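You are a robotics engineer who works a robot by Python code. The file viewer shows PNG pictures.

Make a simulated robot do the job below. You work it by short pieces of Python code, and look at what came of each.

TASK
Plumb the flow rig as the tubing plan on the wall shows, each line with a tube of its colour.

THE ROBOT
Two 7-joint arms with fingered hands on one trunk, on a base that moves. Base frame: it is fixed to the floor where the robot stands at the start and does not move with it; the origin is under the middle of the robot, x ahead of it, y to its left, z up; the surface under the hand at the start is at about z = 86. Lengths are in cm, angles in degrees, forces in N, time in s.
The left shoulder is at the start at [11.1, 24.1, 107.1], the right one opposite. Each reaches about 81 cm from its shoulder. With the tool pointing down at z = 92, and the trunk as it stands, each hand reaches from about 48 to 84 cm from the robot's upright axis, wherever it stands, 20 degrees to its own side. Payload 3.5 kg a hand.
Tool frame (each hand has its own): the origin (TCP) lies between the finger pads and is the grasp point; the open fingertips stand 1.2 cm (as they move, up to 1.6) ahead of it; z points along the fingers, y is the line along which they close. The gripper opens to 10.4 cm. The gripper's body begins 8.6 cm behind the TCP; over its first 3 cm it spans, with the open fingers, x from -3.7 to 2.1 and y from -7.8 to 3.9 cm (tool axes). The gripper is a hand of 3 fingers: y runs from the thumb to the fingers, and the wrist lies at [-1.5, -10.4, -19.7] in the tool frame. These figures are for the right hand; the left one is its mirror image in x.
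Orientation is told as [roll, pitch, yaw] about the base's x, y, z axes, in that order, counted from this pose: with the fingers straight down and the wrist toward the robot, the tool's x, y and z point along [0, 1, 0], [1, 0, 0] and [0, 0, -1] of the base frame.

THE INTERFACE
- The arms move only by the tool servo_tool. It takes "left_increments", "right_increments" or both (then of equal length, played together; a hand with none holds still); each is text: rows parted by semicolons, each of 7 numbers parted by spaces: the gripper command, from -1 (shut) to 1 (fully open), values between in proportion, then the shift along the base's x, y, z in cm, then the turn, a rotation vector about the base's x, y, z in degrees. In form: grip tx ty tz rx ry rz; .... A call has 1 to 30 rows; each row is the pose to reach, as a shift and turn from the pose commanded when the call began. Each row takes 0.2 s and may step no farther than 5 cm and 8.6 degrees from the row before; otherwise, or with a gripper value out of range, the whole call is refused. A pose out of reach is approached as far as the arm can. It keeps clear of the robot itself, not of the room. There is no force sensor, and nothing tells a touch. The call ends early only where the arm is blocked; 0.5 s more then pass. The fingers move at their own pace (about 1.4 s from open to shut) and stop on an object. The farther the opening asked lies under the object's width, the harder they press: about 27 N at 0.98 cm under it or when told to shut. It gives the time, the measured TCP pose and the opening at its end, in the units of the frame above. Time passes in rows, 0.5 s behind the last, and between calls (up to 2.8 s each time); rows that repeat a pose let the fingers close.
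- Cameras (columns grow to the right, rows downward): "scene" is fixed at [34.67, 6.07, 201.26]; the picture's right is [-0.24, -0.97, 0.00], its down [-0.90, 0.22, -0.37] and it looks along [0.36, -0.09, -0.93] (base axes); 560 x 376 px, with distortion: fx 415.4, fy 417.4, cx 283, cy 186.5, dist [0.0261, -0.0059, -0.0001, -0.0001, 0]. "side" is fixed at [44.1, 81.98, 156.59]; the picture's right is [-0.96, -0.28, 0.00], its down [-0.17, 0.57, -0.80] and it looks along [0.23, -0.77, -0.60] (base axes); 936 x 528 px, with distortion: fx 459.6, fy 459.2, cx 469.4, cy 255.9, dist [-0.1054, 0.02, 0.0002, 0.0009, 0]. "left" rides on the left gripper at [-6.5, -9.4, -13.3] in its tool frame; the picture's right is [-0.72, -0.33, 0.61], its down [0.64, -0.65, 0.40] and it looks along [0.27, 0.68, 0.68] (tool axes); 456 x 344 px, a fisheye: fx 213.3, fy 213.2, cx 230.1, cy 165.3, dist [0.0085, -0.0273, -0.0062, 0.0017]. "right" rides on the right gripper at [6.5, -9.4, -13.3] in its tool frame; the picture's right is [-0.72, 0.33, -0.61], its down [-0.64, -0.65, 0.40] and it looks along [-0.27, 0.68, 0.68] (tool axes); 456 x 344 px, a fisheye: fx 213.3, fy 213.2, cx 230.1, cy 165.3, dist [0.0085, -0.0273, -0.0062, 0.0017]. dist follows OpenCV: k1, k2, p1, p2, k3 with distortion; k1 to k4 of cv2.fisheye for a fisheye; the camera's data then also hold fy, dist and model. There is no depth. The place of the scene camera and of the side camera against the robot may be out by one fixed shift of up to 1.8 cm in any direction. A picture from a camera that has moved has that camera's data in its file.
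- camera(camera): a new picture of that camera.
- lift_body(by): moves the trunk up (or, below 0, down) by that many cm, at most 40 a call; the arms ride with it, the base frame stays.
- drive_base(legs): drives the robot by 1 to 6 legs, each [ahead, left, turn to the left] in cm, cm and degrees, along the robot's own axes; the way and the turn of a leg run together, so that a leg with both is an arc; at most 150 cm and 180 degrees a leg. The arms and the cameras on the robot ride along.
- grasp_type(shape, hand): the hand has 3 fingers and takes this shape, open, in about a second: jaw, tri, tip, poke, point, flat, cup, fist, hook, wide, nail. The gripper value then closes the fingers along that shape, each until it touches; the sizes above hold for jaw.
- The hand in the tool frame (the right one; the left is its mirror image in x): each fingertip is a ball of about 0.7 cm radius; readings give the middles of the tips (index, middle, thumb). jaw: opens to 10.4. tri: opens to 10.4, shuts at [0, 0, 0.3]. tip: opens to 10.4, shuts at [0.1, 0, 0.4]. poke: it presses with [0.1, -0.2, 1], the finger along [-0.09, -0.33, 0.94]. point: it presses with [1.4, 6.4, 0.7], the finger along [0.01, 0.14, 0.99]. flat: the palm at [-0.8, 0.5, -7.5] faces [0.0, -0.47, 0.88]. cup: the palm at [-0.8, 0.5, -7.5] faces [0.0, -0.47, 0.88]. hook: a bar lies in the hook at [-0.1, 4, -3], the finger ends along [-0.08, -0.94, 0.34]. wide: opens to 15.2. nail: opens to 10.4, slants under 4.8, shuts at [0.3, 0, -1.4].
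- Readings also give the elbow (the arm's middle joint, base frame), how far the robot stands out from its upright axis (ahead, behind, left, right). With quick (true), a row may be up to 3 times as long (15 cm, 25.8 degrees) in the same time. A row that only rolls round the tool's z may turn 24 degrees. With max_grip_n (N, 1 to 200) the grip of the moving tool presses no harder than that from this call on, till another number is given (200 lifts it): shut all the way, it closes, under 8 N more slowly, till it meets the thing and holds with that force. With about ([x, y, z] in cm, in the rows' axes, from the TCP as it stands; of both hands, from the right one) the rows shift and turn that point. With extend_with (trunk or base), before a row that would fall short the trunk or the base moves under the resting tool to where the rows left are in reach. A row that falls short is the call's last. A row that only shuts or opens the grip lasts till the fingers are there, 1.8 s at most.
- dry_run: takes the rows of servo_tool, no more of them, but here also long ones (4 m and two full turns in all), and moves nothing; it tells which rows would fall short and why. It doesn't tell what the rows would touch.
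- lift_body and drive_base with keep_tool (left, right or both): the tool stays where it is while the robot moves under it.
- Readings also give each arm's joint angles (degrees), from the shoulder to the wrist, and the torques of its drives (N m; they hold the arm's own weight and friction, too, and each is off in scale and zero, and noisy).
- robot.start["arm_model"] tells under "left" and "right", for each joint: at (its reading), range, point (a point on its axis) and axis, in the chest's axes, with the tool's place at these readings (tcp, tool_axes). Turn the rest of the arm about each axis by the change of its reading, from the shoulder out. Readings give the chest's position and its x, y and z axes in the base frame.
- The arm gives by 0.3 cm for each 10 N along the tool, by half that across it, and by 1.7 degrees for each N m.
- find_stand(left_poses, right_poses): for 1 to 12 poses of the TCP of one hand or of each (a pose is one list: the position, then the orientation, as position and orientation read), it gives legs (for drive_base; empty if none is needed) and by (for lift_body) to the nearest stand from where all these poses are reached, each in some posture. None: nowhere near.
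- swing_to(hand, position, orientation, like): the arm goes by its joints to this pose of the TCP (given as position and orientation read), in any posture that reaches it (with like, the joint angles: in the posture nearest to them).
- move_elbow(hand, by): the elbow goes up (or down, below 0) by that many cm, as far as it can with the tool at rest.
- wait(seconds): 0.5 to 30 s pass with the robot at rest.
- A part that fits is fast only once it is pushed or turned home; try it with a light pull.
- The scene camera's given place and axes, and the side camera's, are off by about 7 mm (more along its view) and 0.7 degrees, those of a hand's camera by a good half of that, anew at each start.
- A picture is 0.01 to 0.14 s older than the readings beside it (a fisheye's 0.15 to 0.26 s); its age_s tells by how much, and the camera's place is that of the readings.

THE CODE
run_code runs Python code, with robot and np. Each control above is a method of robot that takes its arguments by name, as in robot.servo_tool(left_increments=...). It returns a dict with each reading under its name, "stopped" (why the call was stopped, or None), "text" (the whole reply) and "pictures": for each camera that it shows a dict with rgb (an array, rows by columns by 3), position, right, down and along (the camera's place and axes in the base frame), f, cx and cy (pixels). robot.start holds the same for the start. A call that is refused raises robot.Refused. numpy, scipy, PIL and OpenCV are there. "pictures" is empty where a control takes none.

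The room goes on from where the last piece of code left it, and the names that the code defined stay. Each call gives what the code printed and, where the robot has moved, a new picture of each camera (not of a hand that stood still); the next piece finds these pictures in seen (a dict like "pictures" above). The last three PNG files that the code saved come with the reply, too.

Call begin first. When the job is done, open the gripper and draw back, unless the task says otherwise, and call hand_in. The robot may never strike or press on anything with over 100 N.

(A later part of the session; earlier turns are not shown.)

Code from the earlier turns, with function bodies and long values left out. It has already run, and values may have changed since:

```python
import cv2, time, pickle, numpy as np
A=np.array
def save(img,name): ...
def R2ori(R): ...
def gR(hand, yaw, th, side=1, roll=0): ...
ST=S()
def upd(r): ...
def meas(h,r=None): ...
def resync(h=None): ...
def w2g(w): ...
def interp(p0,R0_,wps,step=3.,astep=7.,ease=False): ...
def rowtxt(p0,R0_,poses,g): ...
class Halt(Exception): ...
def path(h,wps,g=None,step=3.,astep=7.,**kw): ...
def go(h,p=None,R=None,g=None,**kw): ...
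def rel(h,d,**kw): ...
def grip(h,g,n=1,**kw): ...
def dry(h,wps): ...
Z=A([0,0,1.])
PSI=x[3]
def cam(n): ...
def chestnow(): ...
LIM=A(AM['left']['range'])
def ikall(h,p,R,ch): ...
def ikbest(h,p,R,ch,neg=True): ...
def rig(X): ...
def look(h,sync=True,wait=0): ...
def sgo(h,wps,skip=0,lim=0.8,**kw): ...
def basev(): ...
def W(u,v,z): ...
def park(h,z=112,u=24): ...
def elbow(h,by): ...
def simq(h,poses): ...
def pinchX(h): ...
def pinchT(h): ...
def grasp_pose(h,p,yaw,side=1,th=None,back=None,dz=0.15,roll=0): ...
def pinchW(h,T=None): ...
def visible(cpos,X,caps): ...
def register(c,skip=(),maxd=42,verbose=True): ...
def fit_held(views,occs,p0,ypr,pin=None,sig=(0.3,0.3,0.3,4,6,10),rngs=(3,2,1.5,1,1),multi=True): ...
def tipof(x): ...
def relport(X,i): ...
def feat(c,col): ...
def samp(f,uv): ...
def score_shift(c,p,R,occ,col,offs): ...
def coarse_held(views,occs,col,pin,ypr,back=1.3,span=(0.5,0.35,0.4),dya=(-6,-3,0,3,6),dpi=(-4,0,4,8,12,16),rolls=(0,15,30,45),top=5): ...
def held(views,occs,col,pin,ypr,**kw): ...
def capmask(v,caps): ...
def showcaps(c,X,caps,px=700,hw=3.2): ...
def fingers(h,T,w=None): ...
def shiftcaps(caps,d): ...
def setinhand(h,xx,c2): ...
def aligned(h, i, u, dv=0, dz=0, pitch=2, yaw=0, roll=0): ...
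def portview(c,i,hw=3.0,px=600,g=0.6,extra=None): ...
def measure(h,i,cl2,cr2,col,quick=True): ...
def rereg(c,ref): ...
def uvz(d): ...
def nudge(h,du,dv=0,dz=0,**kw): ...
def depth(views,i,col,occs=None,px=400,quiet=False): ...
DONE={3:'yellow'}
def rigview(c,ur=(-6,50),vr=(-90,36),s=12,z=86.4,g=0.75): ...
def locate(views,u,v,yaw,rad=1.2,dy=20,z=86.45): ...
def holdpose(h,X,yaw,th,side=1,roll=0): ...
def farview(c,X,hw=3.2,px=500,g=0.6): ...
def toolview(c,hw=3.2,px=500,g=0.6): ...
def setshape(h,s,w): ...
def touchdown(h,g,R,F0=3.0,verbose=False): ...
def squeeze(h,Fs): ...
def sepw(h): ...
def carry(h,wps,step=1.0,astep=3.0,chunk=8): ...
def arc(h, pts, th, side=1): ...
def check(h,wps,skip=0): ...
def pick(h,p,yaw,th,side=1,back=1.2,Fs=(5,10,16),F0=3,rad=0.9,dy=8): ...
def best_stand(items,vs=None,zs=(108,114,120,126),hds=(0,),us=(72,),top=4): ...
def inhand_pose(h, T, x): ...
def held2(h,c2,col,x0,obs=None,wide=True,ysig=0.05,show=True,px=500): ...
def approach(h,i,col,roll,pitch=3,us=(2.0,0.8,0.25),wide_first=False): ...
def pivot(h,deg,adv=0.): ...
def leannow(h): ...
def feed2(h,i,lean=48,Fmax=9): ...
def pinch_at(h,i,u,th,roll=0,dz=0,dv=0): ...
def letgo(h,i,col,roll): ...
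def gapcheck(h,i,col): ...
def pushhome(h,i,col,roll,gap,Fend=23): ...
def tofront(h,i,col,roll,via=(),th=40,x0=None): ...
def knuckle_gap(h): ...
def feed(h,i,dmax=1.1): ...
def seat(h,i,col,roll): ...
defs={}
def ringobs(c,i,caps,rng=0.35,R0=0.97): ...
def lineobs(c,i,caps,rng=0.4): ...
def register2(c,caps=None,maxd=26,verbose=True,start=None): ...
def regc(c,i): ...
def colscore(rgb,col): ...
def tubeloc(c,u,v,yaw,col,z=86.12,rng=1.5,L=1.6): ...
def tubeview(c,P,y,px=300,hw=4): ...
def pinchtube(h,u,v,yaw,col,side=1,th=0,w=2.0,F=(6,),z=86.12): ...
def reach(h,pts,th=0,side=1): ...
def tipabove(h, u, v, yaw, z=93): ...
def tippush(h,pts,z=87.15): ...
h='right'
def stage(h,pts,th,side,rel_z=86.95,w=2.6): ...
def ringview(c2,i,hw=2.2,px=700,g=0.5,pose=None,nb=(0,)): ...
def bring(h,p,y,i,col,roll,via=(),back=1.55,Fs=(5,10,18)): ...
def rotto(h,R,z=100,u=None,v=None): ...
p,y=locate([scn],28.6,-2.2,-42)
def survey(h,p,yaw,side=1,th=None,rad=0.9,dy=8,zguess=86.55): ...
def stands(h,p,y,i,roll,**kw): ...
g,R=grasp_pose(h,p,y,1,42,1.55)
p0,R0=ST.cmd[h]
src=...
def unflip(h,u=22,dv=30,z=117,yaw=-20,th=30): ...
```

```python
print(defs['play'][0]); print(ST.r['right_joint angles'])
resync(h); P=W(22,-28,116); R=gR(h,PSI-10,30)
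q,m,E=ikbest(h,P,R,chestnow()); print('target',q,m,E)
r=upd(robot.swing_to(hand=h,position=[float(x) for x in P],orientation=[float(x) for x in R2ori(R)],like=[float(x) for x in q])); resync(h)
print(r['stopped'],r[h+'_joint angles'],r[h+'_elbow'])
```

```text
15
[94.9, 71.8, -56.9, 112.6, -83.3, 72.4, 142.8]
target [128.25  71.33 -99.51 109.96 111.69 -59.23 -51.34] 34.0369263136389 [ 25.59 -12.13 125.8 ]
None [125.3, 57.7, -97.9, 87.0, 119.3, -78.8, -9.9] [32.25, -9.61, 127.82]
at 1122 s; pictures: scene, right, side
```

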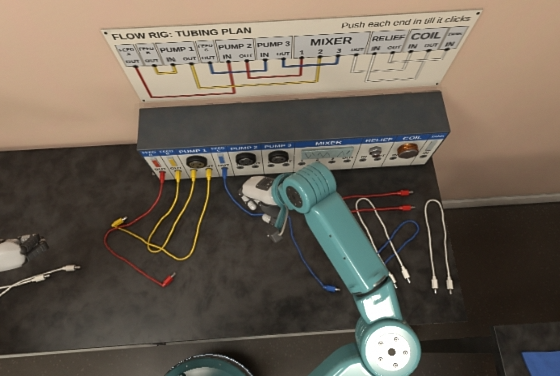

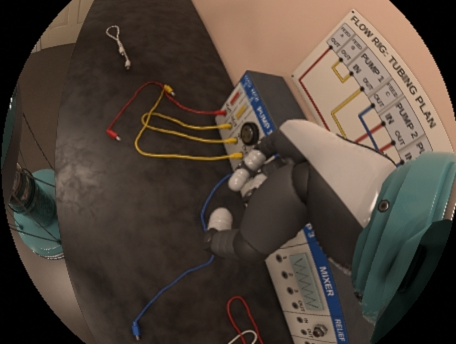

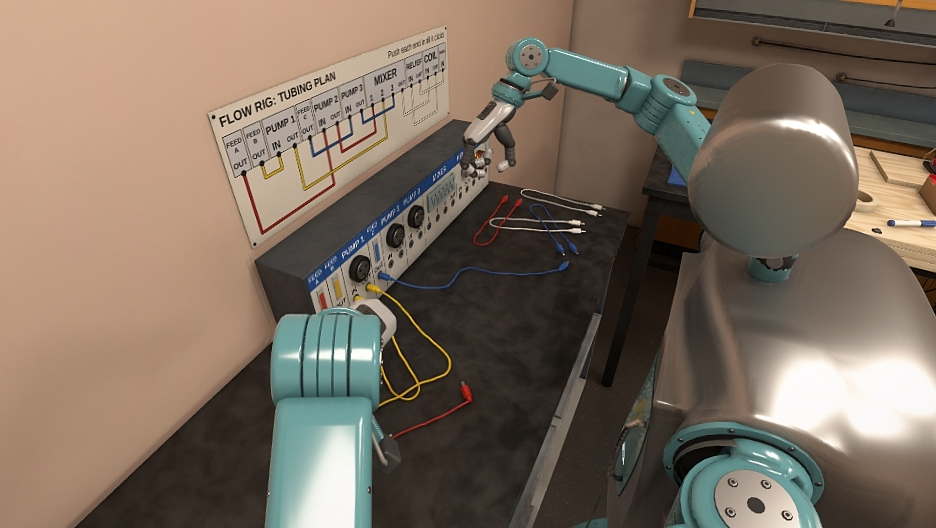

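```python
import re
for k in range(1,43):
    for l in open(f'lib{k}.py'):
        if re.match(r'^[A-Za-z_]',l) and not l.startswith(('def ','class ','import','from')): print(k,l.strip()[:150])
R0=np.array([[0,1,0],[1,0,0],[0,0,-1.]])
resync(); print(R2ori(ST.cmd[h][1]),ST.r['right_orientation'],R2ori(ST.cmd['left'][1]),ST.r['left_orientation'])
print(ST.cmd['left'][1]-gR('left',PSI,40))
```

```text
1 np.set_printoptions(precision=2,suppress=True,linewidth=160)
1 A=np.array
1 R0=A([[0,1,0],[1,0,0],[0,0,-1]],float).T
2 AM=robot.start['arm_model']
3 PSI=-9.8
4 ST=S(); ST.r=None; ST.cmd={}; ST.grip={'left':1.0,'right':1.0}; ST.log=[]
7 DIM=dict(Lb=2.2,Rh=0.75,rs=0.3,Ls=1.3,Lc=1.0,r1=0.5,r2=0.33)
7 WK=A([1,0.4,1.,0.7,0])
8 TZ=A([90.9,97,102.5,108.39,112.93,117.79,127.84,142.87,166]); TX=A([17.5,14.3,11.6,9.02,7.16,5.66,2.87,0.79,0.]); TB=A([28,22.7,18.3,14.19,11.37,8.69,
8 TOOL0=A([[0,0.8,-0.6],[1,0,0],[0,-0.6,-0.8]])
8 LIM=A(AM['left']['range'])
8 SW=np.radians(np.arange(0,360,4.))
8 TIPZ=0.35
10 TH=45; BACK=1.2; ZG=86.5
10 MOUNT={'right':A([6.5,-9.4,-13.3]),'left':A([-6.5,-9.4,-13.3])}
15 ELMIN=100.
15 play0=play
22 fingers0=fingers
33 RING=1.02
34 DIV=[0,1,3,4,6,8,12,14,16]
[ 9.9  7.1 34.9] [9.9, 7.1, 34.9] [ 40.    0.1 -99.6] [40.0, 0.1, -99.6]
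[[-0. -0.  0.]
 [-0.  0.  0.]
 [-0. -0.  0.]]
at 1122 s; pictures: none, as the robot has not moved
```

```python
src='''
_C={k:globals()[k] for k in ('R0','N','V','Z','W','A','PT','PSI','DIM','WK','AM','LIM','MOUNT','TZ','TX','TB','SW','TOOL0','rig','path','go','rel','look','grip','cam','arc','check','stage','reach','pick','seat','feed','depth','save','unit','ray','proj','dots','body','other','stand','chest','shape','wrap','tri','dry','meas')}
if '_rowtxt' not in globals(): _rowtxt=rowtxt
def rowtxt(*a,**k):
    bad=[n for n,v in _C.items() if globals()[n] is not v]
    if bad: print('clobbered',bad); raise Halt()
    return _rowtxt(*a,**k)
'''
open('lib43.py','w').write(src); exec(src)
g,R=grasp_pose(h,p,y,1,42,1.55)
wps=[(W(24,-14,102),gR(h,PSI-30,35)),(g+7*Z,R)]
for q,e in simq(h,interp(*ST.cmd[h],wps,5,10)): print(np.round(q),e[2].round())
sgo(h,wps)
bring(h,p,y,5,'red',9,via=[holdpose(h,W(27,-8,92),PSI-40,42,1,0),holdpose(h,W(20,-18,93),PSI-20,41,1,3),holdpose(h,W(13,-22,93),PSI-4,40,1,7)])
```

```text
[125.  59. -99. 100. 111. -70.  -6.] 127.0
[ 124.   60. -102.  112.   99.  -62.   -0.] 127.0
[ 123.   58. -105.  121.   83.  -56.    9.] 127.0
[ 121.   54. -109.  129.   63.  -55.   21.] 127.0
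[ 116.   48. -111.  134.   43.  -59.   32.] 126.0
[ 111.   38. -111.  135.   35.  -70.   44.] 124.0
[ 106.   28. -112.  133.   31.  -80.   52.] 123.0
[ 101.   17. -112.  129.   29.  -89.   59.] 120.0
[  97.    7. -113.  123.   28.  -97.   63.] 118.0
survey [ 59.56  32.52  86.54 -55.02   1.27] moved [ 0.21  0.17 -0.01] inl 166 192
touch dz -0.10 at [ 0.32 -0.16  0.12] F [ 1.46 -0.34  3.91] w 2.42 idx [ 0.21  1.94 -1.4 ] th [ 0.2  -1.97 -1.57]
squeezed (5, 10, 18) w 0.76 idx [ 0.98  1.   -1.44] th [ 0.1  -1.17 -1.63]
margins [16, 23, 51, 53] clear [22.9, 2.3] every row is in reach

inhand [ 1.21 -0.2  -0.02 -0.74 32.92 18.75] scores [22.6 22.4 21.1 20.5 17.8] inl 29 44 tip(tool) [-2.01 -0.23  0.04] sd [0.07 0.06 0.07]
w 0.65 idx [ 0.37  1.01 -1.27] th [ 0.21 -1.35 -1.52] tip [ 4.27 -0.38  0.45] ports 3
 u 2.0 tip [2.07 0.04 0.13] ports 3 shift [ 0.43 -0.1  -0.18] x [ 1.16 -0.19  0.    0.21 33.45 18.01]
 u 0.8 tip [ 1.19 -0.12 -0.03] ports 6 shift [ 0.16 -0.12 -0.01] x [ 0.98 -0.17  0.03  1.04 33.46 24.3 ]
 u 0.25 tip [0.07 0.13 0.13] ports 5 shift [ 0.11 -0.14 -0.08] x [ 1.13 -0.17 -0.01  1.83 31.3  24.76]
  fix tip [ 0.21 -0.03  0.05] ports 5
knuckle 0.97 lean 37
at 1156 s; pictures: scene, right, side, b.png, a.png
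```

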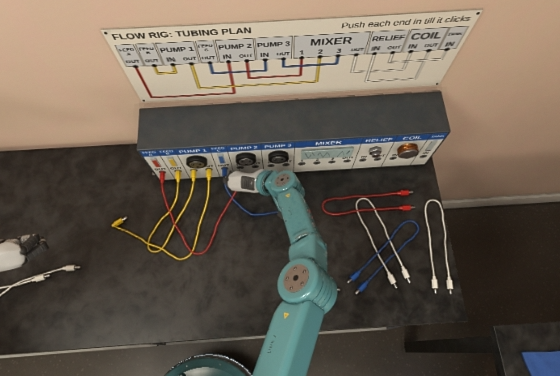

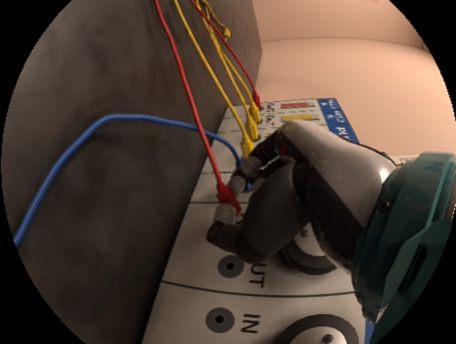

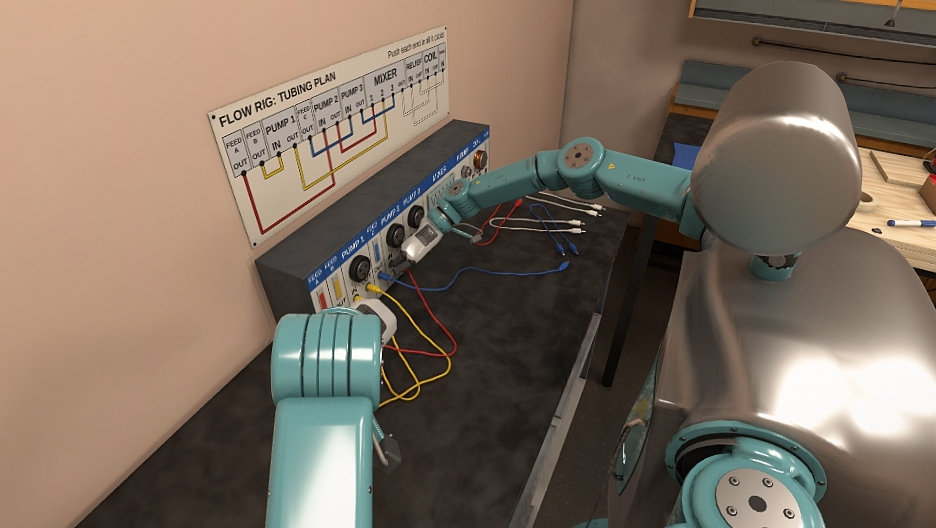

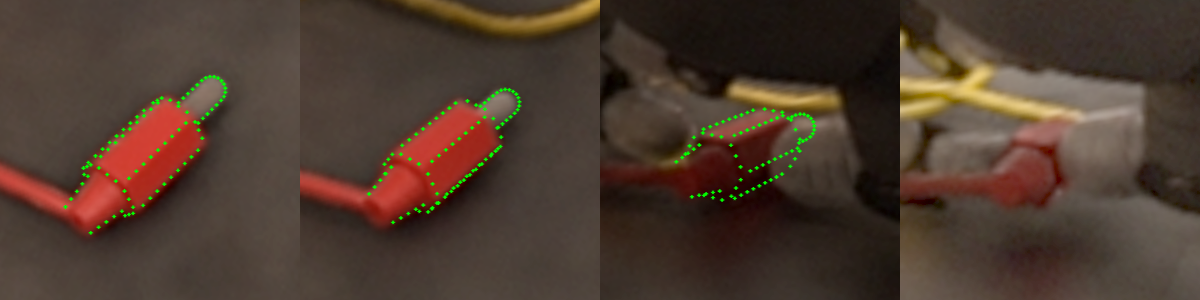

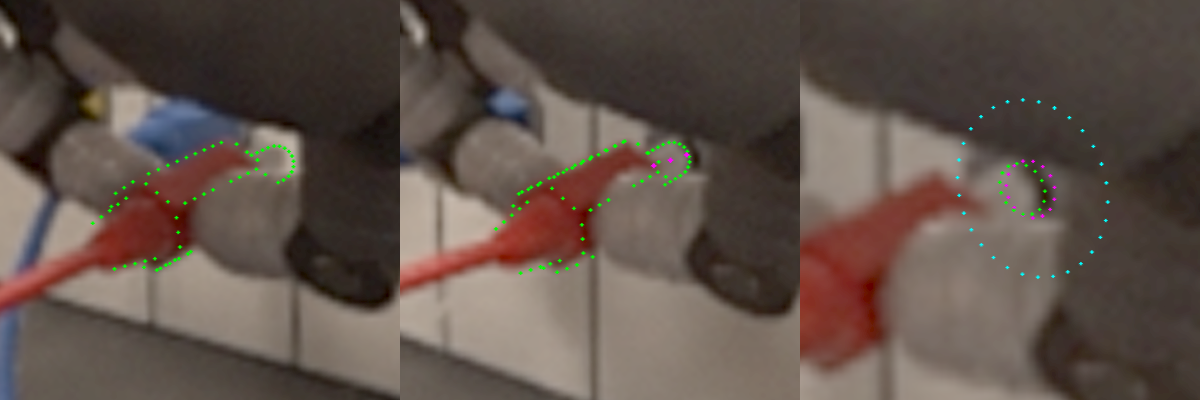

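```python
g=seat(h,5,'red',9); print(g,DONE)
```

```text
feed [(-0.09, 0.1), (0.13, 0.2), (0.19, 1.3), (0.6, -0.1), (0.46, 4.3), (0.71, 7.7), (0.7, 8.5), (0.75, 11.0)] F [-11.03   0.51  -2.98] m [ 0.9   0.04 -0.17] lean 47 w 0.61 idx [ 0.63  0.88 -1.3 ] th [ 0.44 -1.25 -1.46] True
port 6 gap 0.72 roll 0 score 6 [0.74, 0.28, 0.78]
  push w 0.54 [(0.19, 0.3), (0.36, 3.2), (0.37, 7.2), (0.59, 7.6), (0.96, 7.1), (0.99, 9.5), (1.02, 12.2), (1.46, 9.6), (1.41, 14.5), (1.43, 18.3), (1.51, 20.9), (1.55, 25.6)] F [-25.58  -1.59   3.44] w 0.91 idx [ 0.33  0.85 -1.59] th [ 0.42 -1.28 -1.69]
port 6 gap 0.06 roll 42 score 22 [-0.0, -0.0, 0.02]
0.05999999999999989 {3: 'yellow', 2: 'yellow', 1: 'yellow', 0: 'red', 4: 'blue', 5: 'red'}
at 1192 s; pictures: scene, right, side, a.png
```

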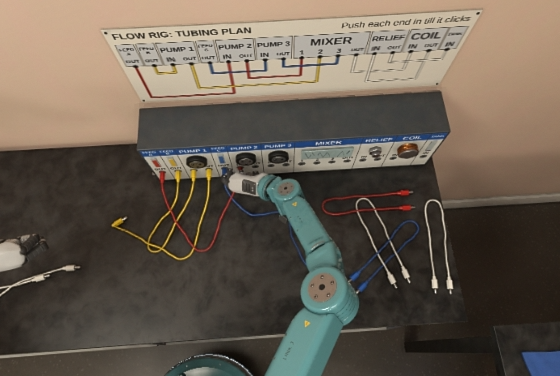

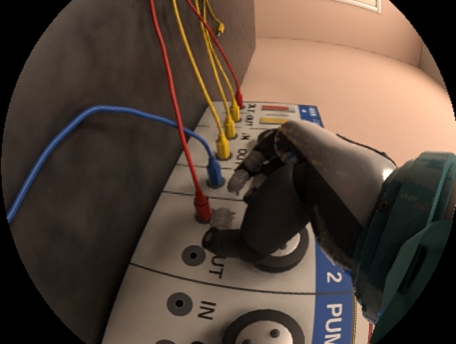

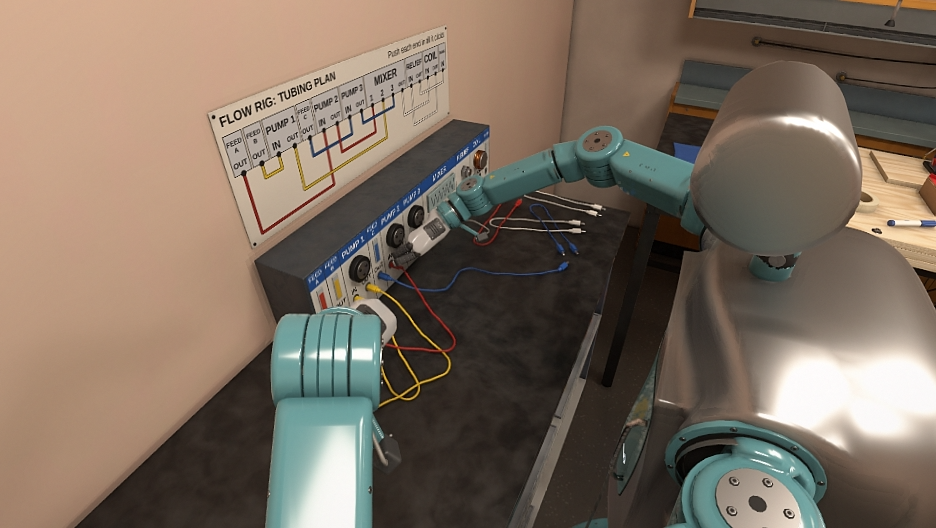

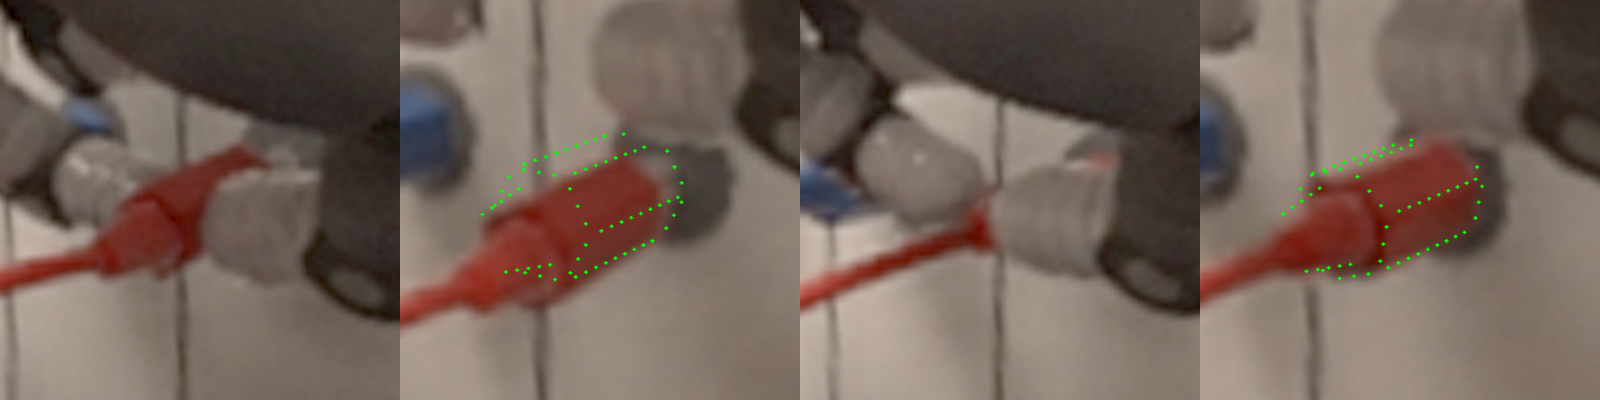

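```python
nudge(h,-6,0,5); sgo(h,[(W(18,-12,106),gR(h,PSI,35))])
scn=cam('scene'); save(rigview(scn),'a.png'); print(ST.r['right_joint angles'])
```

```text
[145.1, 32.0, -147.3, 111.8, -31.4, 7.3, 101.9]
at 1195 s; pictures: scene, right, side, a.png
```

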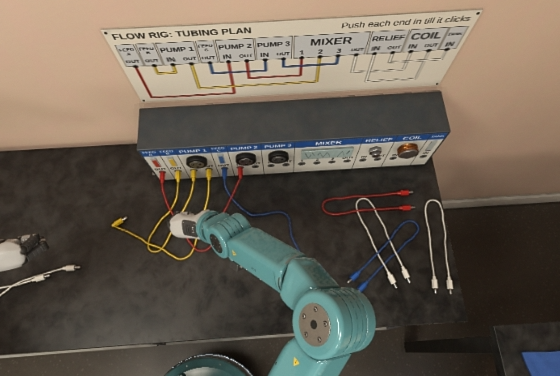

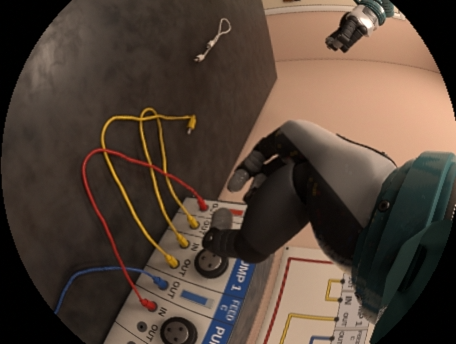

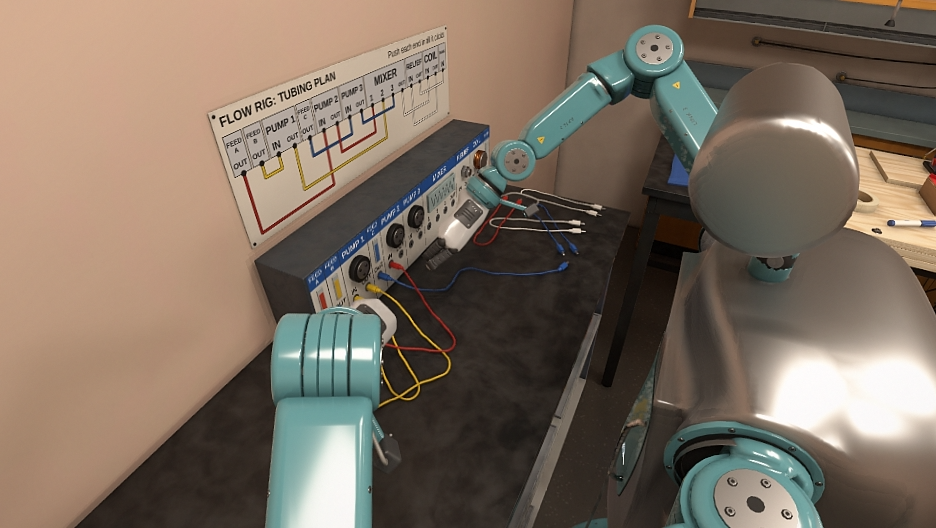

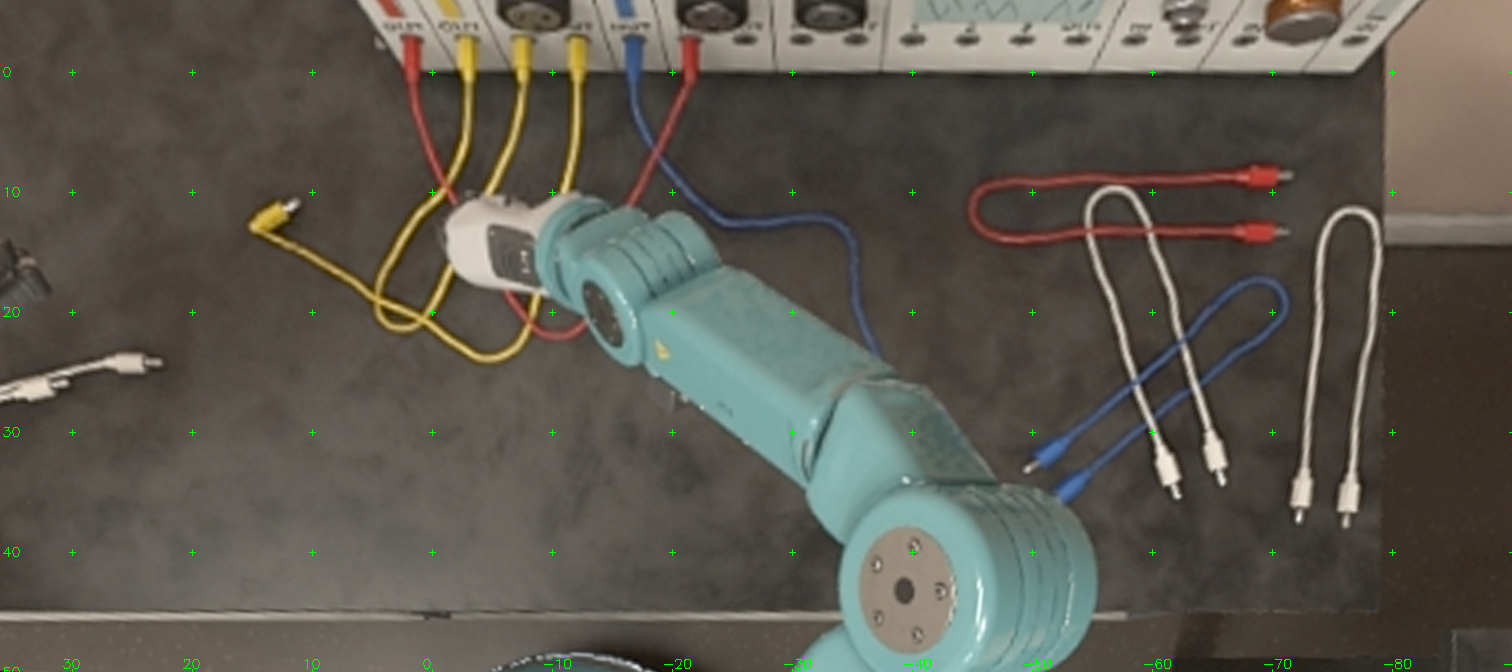

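```python
for name,wps in [('vert',[(W(18,-14,106),gR(h,PSI,5))]),('back',[(W(9,-22,99),gR(h,PSI,40))]),('roll',[(W(18,-14,106),gR(h,PSI,25,1,-20))]),('roll+',[(W(18,-14,106),gR(h,PSI,35,1,20))]),('yaw',[(W(18,-14,106),gR(h,PSI-30,25))])]:
    s=simq(h,interp(*ST.cmd[h],wps,1,2)); print(name,np.round(s[len(s)//2][0]),np.round(s[-1][0]),s[-1][1])
print(ST.r['right_elbow'])
```

```text
vert [ 139.   33. -140.   98.  -24.   31.  102.] [ 133.   30. -137.   83.  -18.   50.  103.] [ 40.51  -0.04 133.62]
back [ 131.   42. -140.  101.  -36.   13.   91.] [ 117.   47. -128.   88.  -36.   20.   78.] [ 37.52  -6.81 125.33]
roll [ 149.   22. -151.  106.  -29.   18.  107.] [ 150.   15. -153.  101.  -28.   27.  109.] [ 38.4    7.27 141.46]
roll+ [ 134.   48. -136.  112.  -32.   10.   95.] [ 122.   57. -124.  111.  -30.   13.   88.] [ 32.78  -9.57 125.95]
yaw [ 153.   20. -157.  114.  -20.   -1.  115.] [ 156.   11. -162.  114.  -10.   -2.  125.] [ 36.44   8.95 143.64]
[36.41, -0.8, 137.58]
at 1195 s; pictures: none, as the robot has not moved
```

```python
src='''
def trypath(h,wps):
    return dry(h,wps)['text'].startswith('every')
def prep(h,wps,z=112):
    # make sure that the poses wps (first one in free air) can be run from the arm's posture; else swing
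    if trypath(h,wps): return True
    print('prep:',dry(h,wps)['text'][:160])
    ch=chestnow(); best=None; p0,Rn=ST.cmd[h]; pt,Rt=wps[0]; q=rig(pt)
    P=W(float(np.clip(q[0],20,26)),q[1],z); r=ikall(h,P,Rt,ch)
    if r is None: print('no ik'); raise Halt()
    qs,mg,E=r; ok=np.where((mg>8)&(E[:,2]>104))[0]; keep=ST.r[h+'_joint angles']; ps=interp(P,Rt,wps,3,7)
    try:
        for k in ok[::3]:
            ST.r[h+'_joint angles']=list(qs[k]); s=simq(h,ps); Q=A([t[0] for t in s]); m=min(np.minimum(Q-LIM[:,0],LIM[:,1]-Q).min(),mg[k],min(t[1][2] for t in s)-85)
            if best is None or m>best[0]: best=(m,qs[k])
    finally: ST.r[h+'_joint angles']=keep
    print('swing margin',best)
    if best is None or best[0]<-5: raise Halt()
    q0=rig(p0); sgo(h,[(W(max(q0[0],20),q0[1],max(p0[2],z)),Rn)])
    r=upd(robot.swing_to(hand=h,position=[float(x) for x in P],orientation=[float(x) for x in R2ori(Rt)],like=[float(x) for x in best[1]])); resync(h)
    print(r['stopped'],r[h+'_joint angles'],r[h+'_elbow']); return trypath(h,wps)
def droptube(h,pts,th,side=1,zr=87.0):
    wp=arc(h,pts,th,side)
    if not check(h,wp): raise Halt()
    path(h,wp,step=1.0,astep=4); q=list(pts[-1]); q[2]=zr; path(h,arc(h,[q],th,side),step=0.6)
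    grip(h,w2g(2.4),2,max_grip_n=200); rel(h,Z*2,step=0.8); rel(h,Z*9,step=2); return look(h,wait=0.5)
'''
open('lib44.py','w').write(src); exec(src)
print(LIM.shape)
pts=[(18,-35,89,5),(25,-24,89,20),(29,-12,88.5,45)]
print(prep(h,arc(h,[(18,-35,99,5),(18,-35,86.6,5)]+pts,0)))
```

```text
(7, 2)
True
at 1195 s; pictures: scene, side
```

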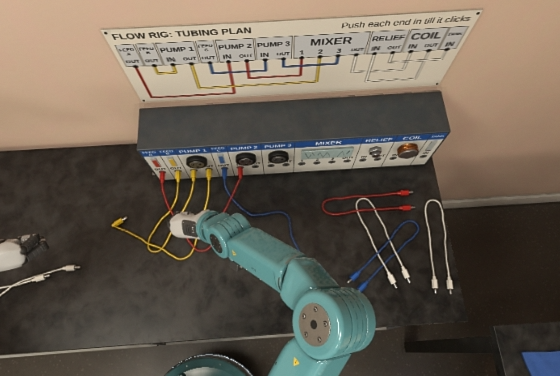

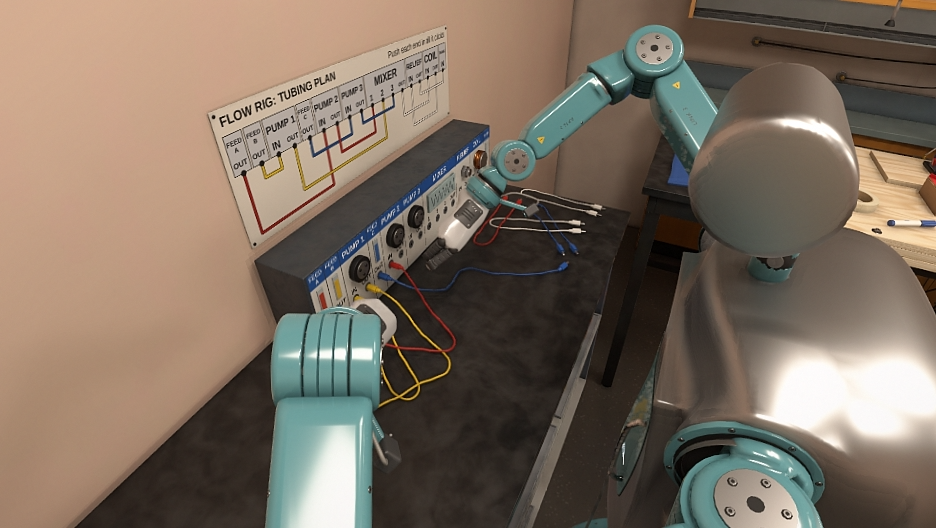

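```python
ims=pinchtube(h,18,-35.3,5,'blue',side=1,th=0,F=(8,))
c=droptube(h,[(18,-35,88.5,5),(26,-25,88.5,20),(28.5,-13,88.5,45)],0)
save(np.hstack(ims),'a.png')
sgo(h,[(W(20,-25,104),gR(h,PSI,5))]); c=look(h,wait=0.5); scn=cam('scene'); sd=cam('side'); save(rigview(sd,(-2,46),(-80,20),10),'b.png')
```

```text
tube [ 18.   -35.31] 3.5 n 9
touch dz -0.30 at [0.26 0.2  0.17] F [-0.49  1.51  3.68] w 2.15 idx [ 0.35  1.72 -1.39] th [ 0.24 -1.72 -1.51]
squeezed (8,) w 0.01 idx [ 0.37  0.43 -1.31] th [ 0.2  -0.93 -1.38]
margins [28, 42, 41] clear [31.1, -1.0] every row is in reach
at 1222 s; pictures: scene, right, side, a.png, b.png
```

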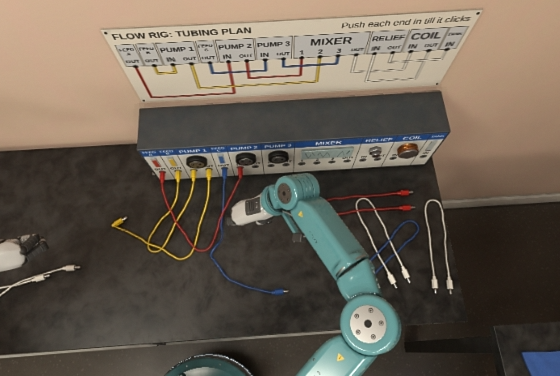

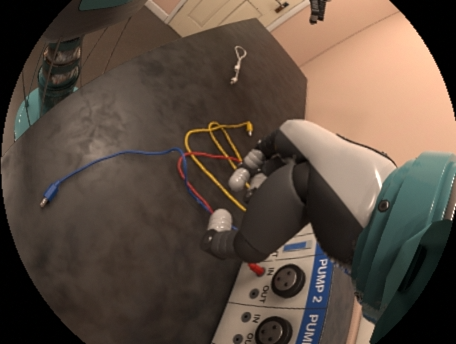

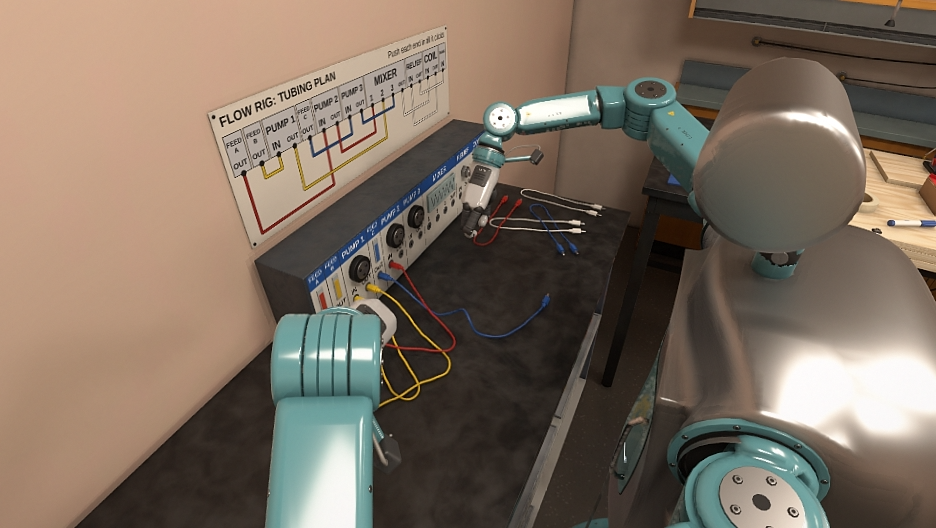

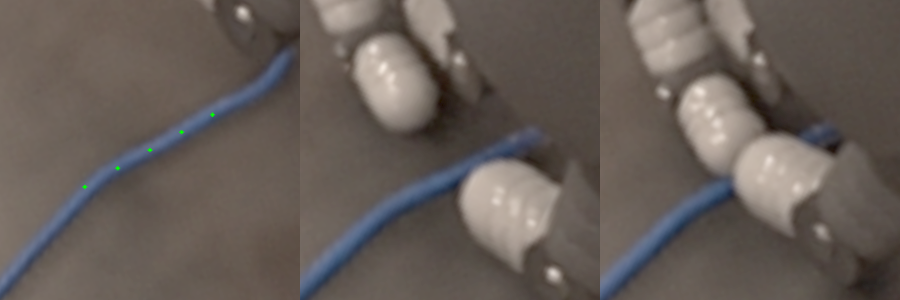

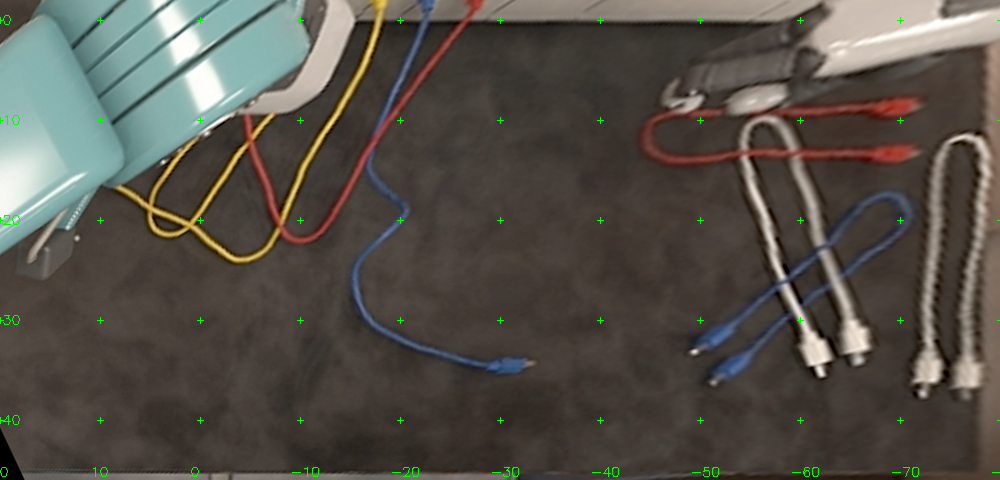

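```python
pts=[(14,-49,90,-90),(14,-55,102,-90),(14,-54,109,-90),(15,-32,109,-80),(24,-31,109,-50),(27,-37,107,-30),(35,-42,96,-20),(40,-44,88.5,-15)]
print(reach(h,pts,0,1))
it=[(h,*t) for t in arc(h,pts,0)]
print(best_stand(it,vs=range(-30,15,5),zs=(114,120,126,132),us=(72,77),top=6))
```

```text
[54, 45, 46, 46, 35, 44, 41, 40]
[(42, 77, -10, 0, 126), (41, 77, -5, 0, 120), (39, 77, -25, 0, 132), (37, 77, -20, 0, 132), (36, 77, -15, 0, 126), (36, 72, 0, 0, 126)]
at 1222 s; pictures: none, as the robot has not moved
```

```python
wp=arc(h,[(16,-45,100,-50),(15,-49,99,-90),(14,-49,86.6,-90)]+pts,0)
print(prep(h,wp))
sgo(h,wp[:2])
ims=pinchtube(h,14.0,-49.3,-90,'red',side=1,th=0,F=(8,12),w=1.9)
save(np.hstack(ims),'a.png')
wp=arc(h,pts[:3],0); 
if check(h,wp): path(h,wp,step=1.0,astep=4)
upd(robot.wait(seconds=1))
```

```text
True
tube [ 13.71 -49.3 ] -89.3 n 9
touch dz -0.40 at [-0.04 -0.1   0.09] F [ 0.92 -1.6   4.09] w 1.92 idx [ 0.3  1.7 -1.4] th [ 0.23 -1.77 -1.5 ]
squeezed (8, 12) w 0.00 idx [ 0.38  0.55 -1.44] th [ 0.27 -0.79 -1.5 ]
margins [55, 45, 46] clear [57.4, -0.3] every row is in reach
at 1249 s; pictures: scene, right, side, a.png
```

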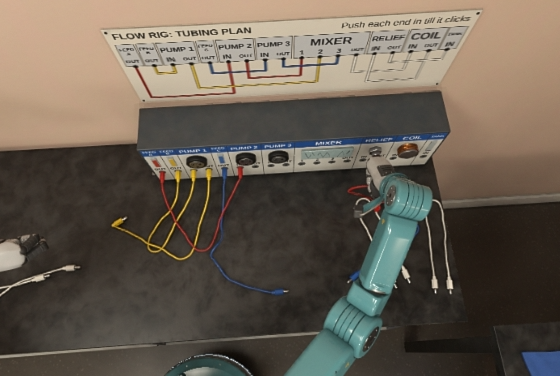

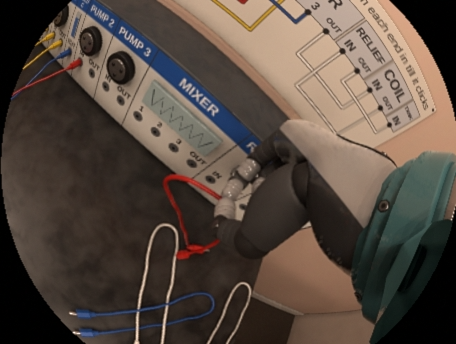

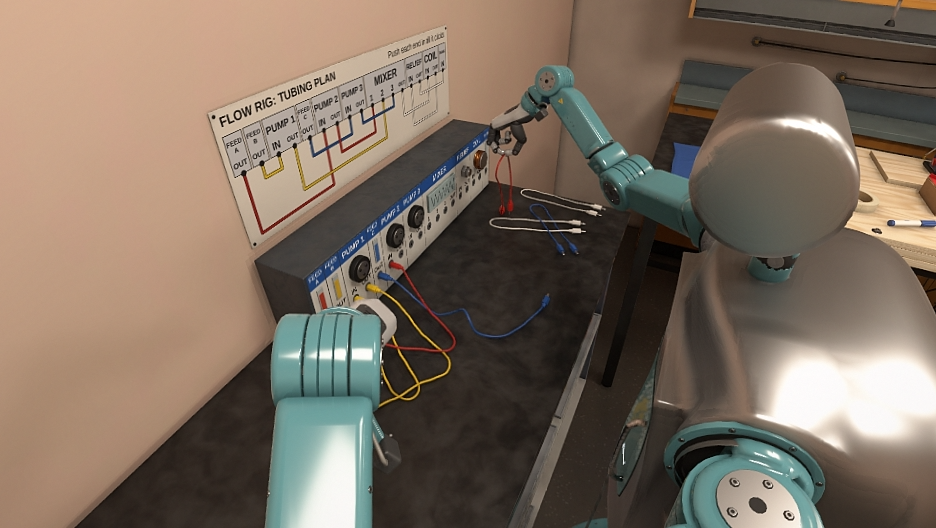

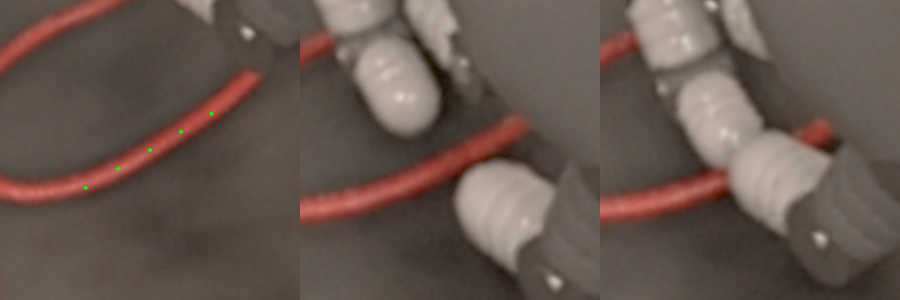

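```python
pts=[(14,-54,116,-90),(12,-43,116,-90),(12,-42,111,-90),(19,-42,107,-90),(27,-42.5,101,-90),(34,-43,94,-90),(38,-43,88.5,-90)]
print(reach(h,pts,0,1))
wp=arc(h,pts[:2],0)
if check(h,arc(h,pts,0)): 
    path(h,wp,step=0.8,astep=4); upd(robot.wait(seconds=2))
    sd=cam('side'); save(farview(sd,W(12,-43,100),22,500),'a.png')
```

```text
[39, 44, 50, 43, 25, 15, 14]
margins [39, 44, 50, 43, 25, 15, 14] clear [48.4, 0.1] every row is in reach
at 1258 s; pictures: scene, right, side, a.png
```

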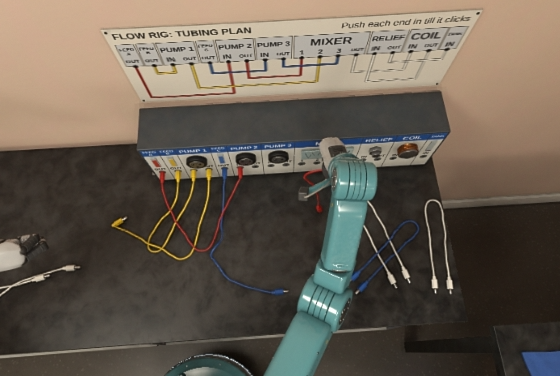

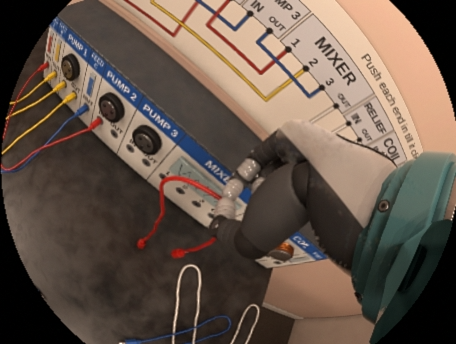

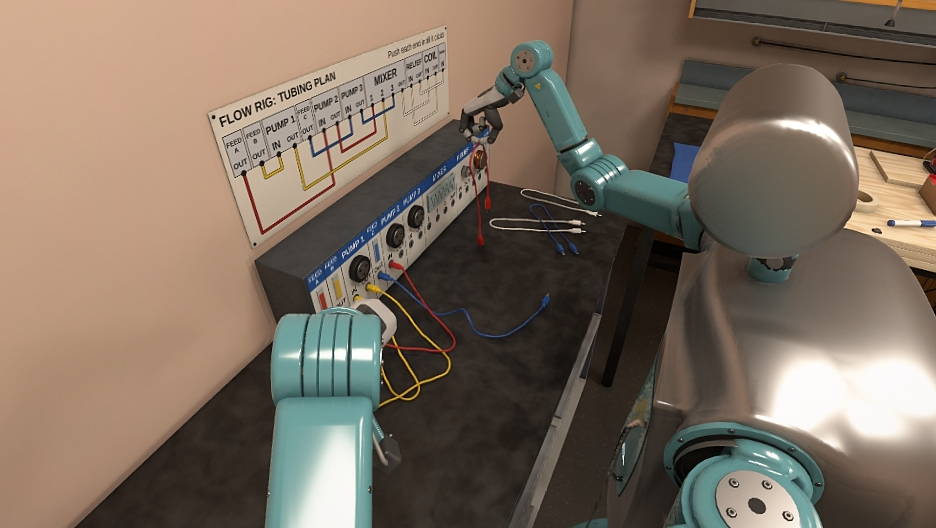

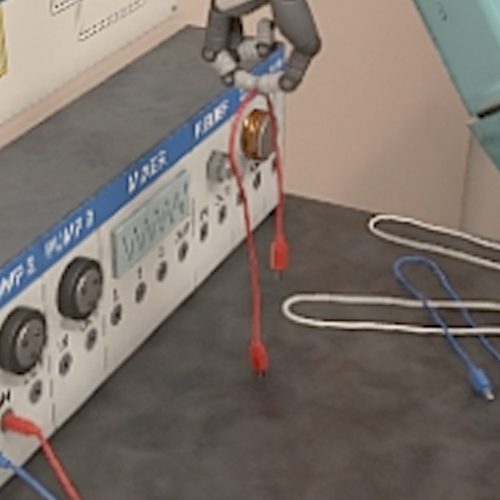

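```python
pts=[(9.5,-42,117,-90),(12,-42,115,-90),(17,-42,113.5,-90),(25,-42,109.5,-90),(32,-42.5,102.5,-90),(37,-43,95,-90),(38.5,-43,88.5,-90)]
print(reach(h,pts,0,1))
c=droptube(h,pts,0)
sgo(h,[(W(30,-43,106),ST.cmd[h][1])]); c=look(h,wait=0.5); save(rigview(c,(-2,46),(-66,-14),16),'b.png')
```

```text
[46, 47, 44, 31, 16, 10, 13]
margins [46, 47, 44, 31, 16, 10, 13] clear [48.8, 0.1] right hand would fall short: row 3, 4, 5, 6, 7 (row 3: joint 6, 7 at its end (1 is at the shoulder); short by 1.0 cm and 0.0 degrees; another posture of the arm reaches the last pose; with extend_with the robot looks for a place from which the rows are in reach)
right fingertips at the last pose, as now bent (base frame): [[43.2, -6.2, 88.6], [42.3, -7.4, 93.1], [41.9, -6.1, 88.6]]
Traceback (most recent call last):
  File "code141", line 3, in <module>
    c=droptube(h,pts,0)
Halt
at 1258 s; pictures: scene, side
```

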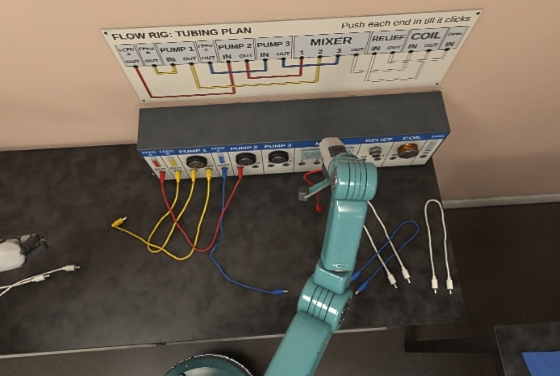

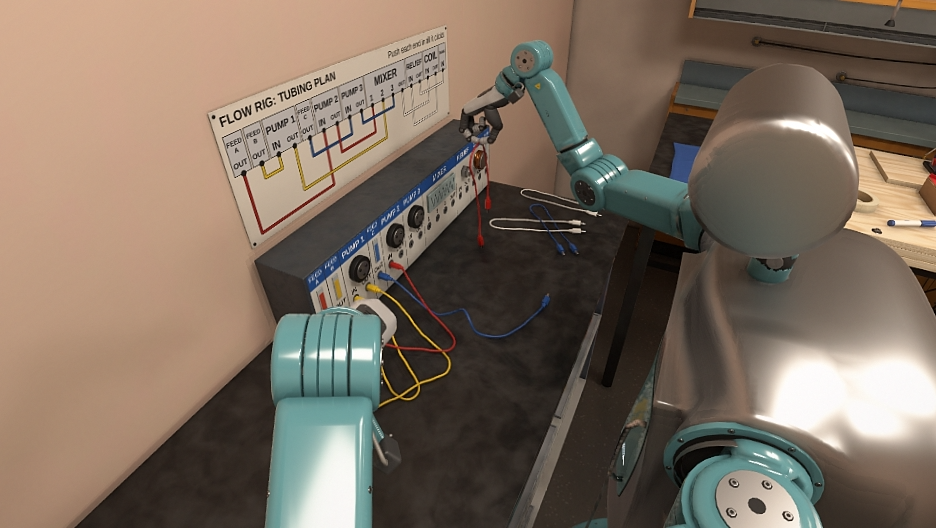

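```python
print(ST.r['right_joint angles'],ST.r['right_elbow'])
for yw in (-90,-75,-60,-45):
    p2=[(q[0],q[1],q[2],-90+(yw+90)*min(1,k/3)) for k,q in enumerate(pts)]
    print(yw,dry(h,arc(h,p2,0))['text'][:150])
elbow(h,12); print(ST.r['right_joint angles'])
for yw in (-90,-75,-60):
    p2=[(q[0],q[1],q[2],-90+(yw+90)*min(1,k/3)) for k,q in enumerate(pts)]
    print(yw,dry(h,arc(h,p2,0))['text'][:150])
```

```text
[76.6, 32.6, -1.9, 74.8, -149.5, 107.7, 172.9] [41.46, -3.2, 112.86]
-90 right hand would fall short: row 3, 4, 5, 6, 7 (row 3: joint 6, 7 at its end (1 is at the shoulder); short by 1.0 cm and 0.0 degrees; another posture 
-75 every row is in reach
right fingertips at the last pose, as now bent (base frame): [[43.2, -6.1, 88.6], [42.6, -7.4, 93.1], [41.9, -6.3, 88.6]]
-60 every row is in reach
right fingertips at the last pose, as now bent (base frame): [[43.1, -5.9, 88.6], [42.9, -7.4, 93.1], [41.9, -6.5, 88.6]]
-45 every row is in reach
right fingertips at the last pose, as now bent (base frame): [[43.0, -5.8, 88.6], [43.2, -7.3, 93.1], [42.0, -6.7, 88.6]]
  elbow right -> 112.86 
[76.6, 32.6, -1.9, 74.8, -149.5, 107.8, 172.9]
-90 right hand would fall short: row 3, 4, 5, 6, 7 (row 3: joint 6, 7 at its end (1 is at the shoulder); short by 1.0 cm and 0.0 degrees; another posture 
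-75 every row is in reach
right fingertips at the last pose, as now bent (base frame): [[43.2, -6.1, 88.6], [42.6, -7.4, 93.1], [41.9, -6.3, 88.6]]
-60 every row is in reach
right fingertips at the last pose, as now bent (base frame): [[43.1, -5.9, 88.6], [42.9, -7.4, 93.1], [41.9, -6.5, 88.6]]
at 1258 s; pictures: scene, side
```

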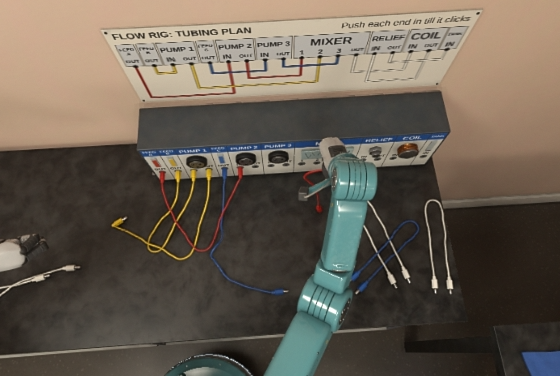

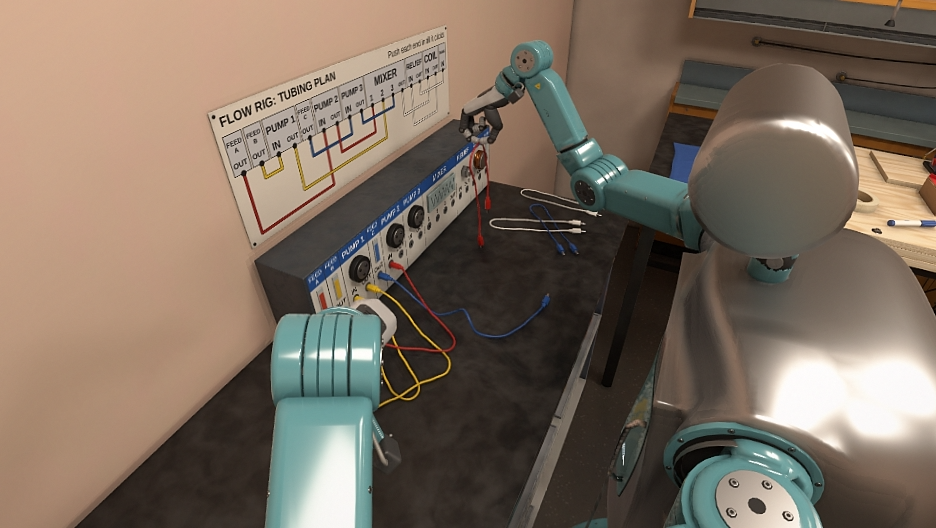

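```python
go(h,*holdpose(h,W(10,-42,117),PSI-55,0)); elbow(h,6)
p2=[(q[0],q[1],q[2],-55) for k,q in enumerate(pts)]
print([round(e[2]) for q,e in simq(h,interp(*ST.cmd[h],arc(h,p2,0),4,7))])
c=droptube(h,p2,0)
sgo(h,[(W(28,-43,106),ST.cmd[h][1])]); c=look(h,wait=0.5); save(rigview(c,(-2,46),(-66,-14),16),'b.png'); print(ST.r['right_joint angles'],ST.r['right_elbow'])
```

```text
elbow right -> 126.24 
[126, 125, 124, 123, 122, 122, 121, 121, 120, 120, 120, 120, 120, 120, 119]
margins [21, 38, 44, 45, 30, 25, 27] clear [54.6, 0.1] every row is in reach

[98.0, 90.7, -80.5, 104.6, -73.3, 65.3, 156.8] [16.76, -13.18, 120.98]
at 1282 s; pictures: scene, right, side, b.png
```

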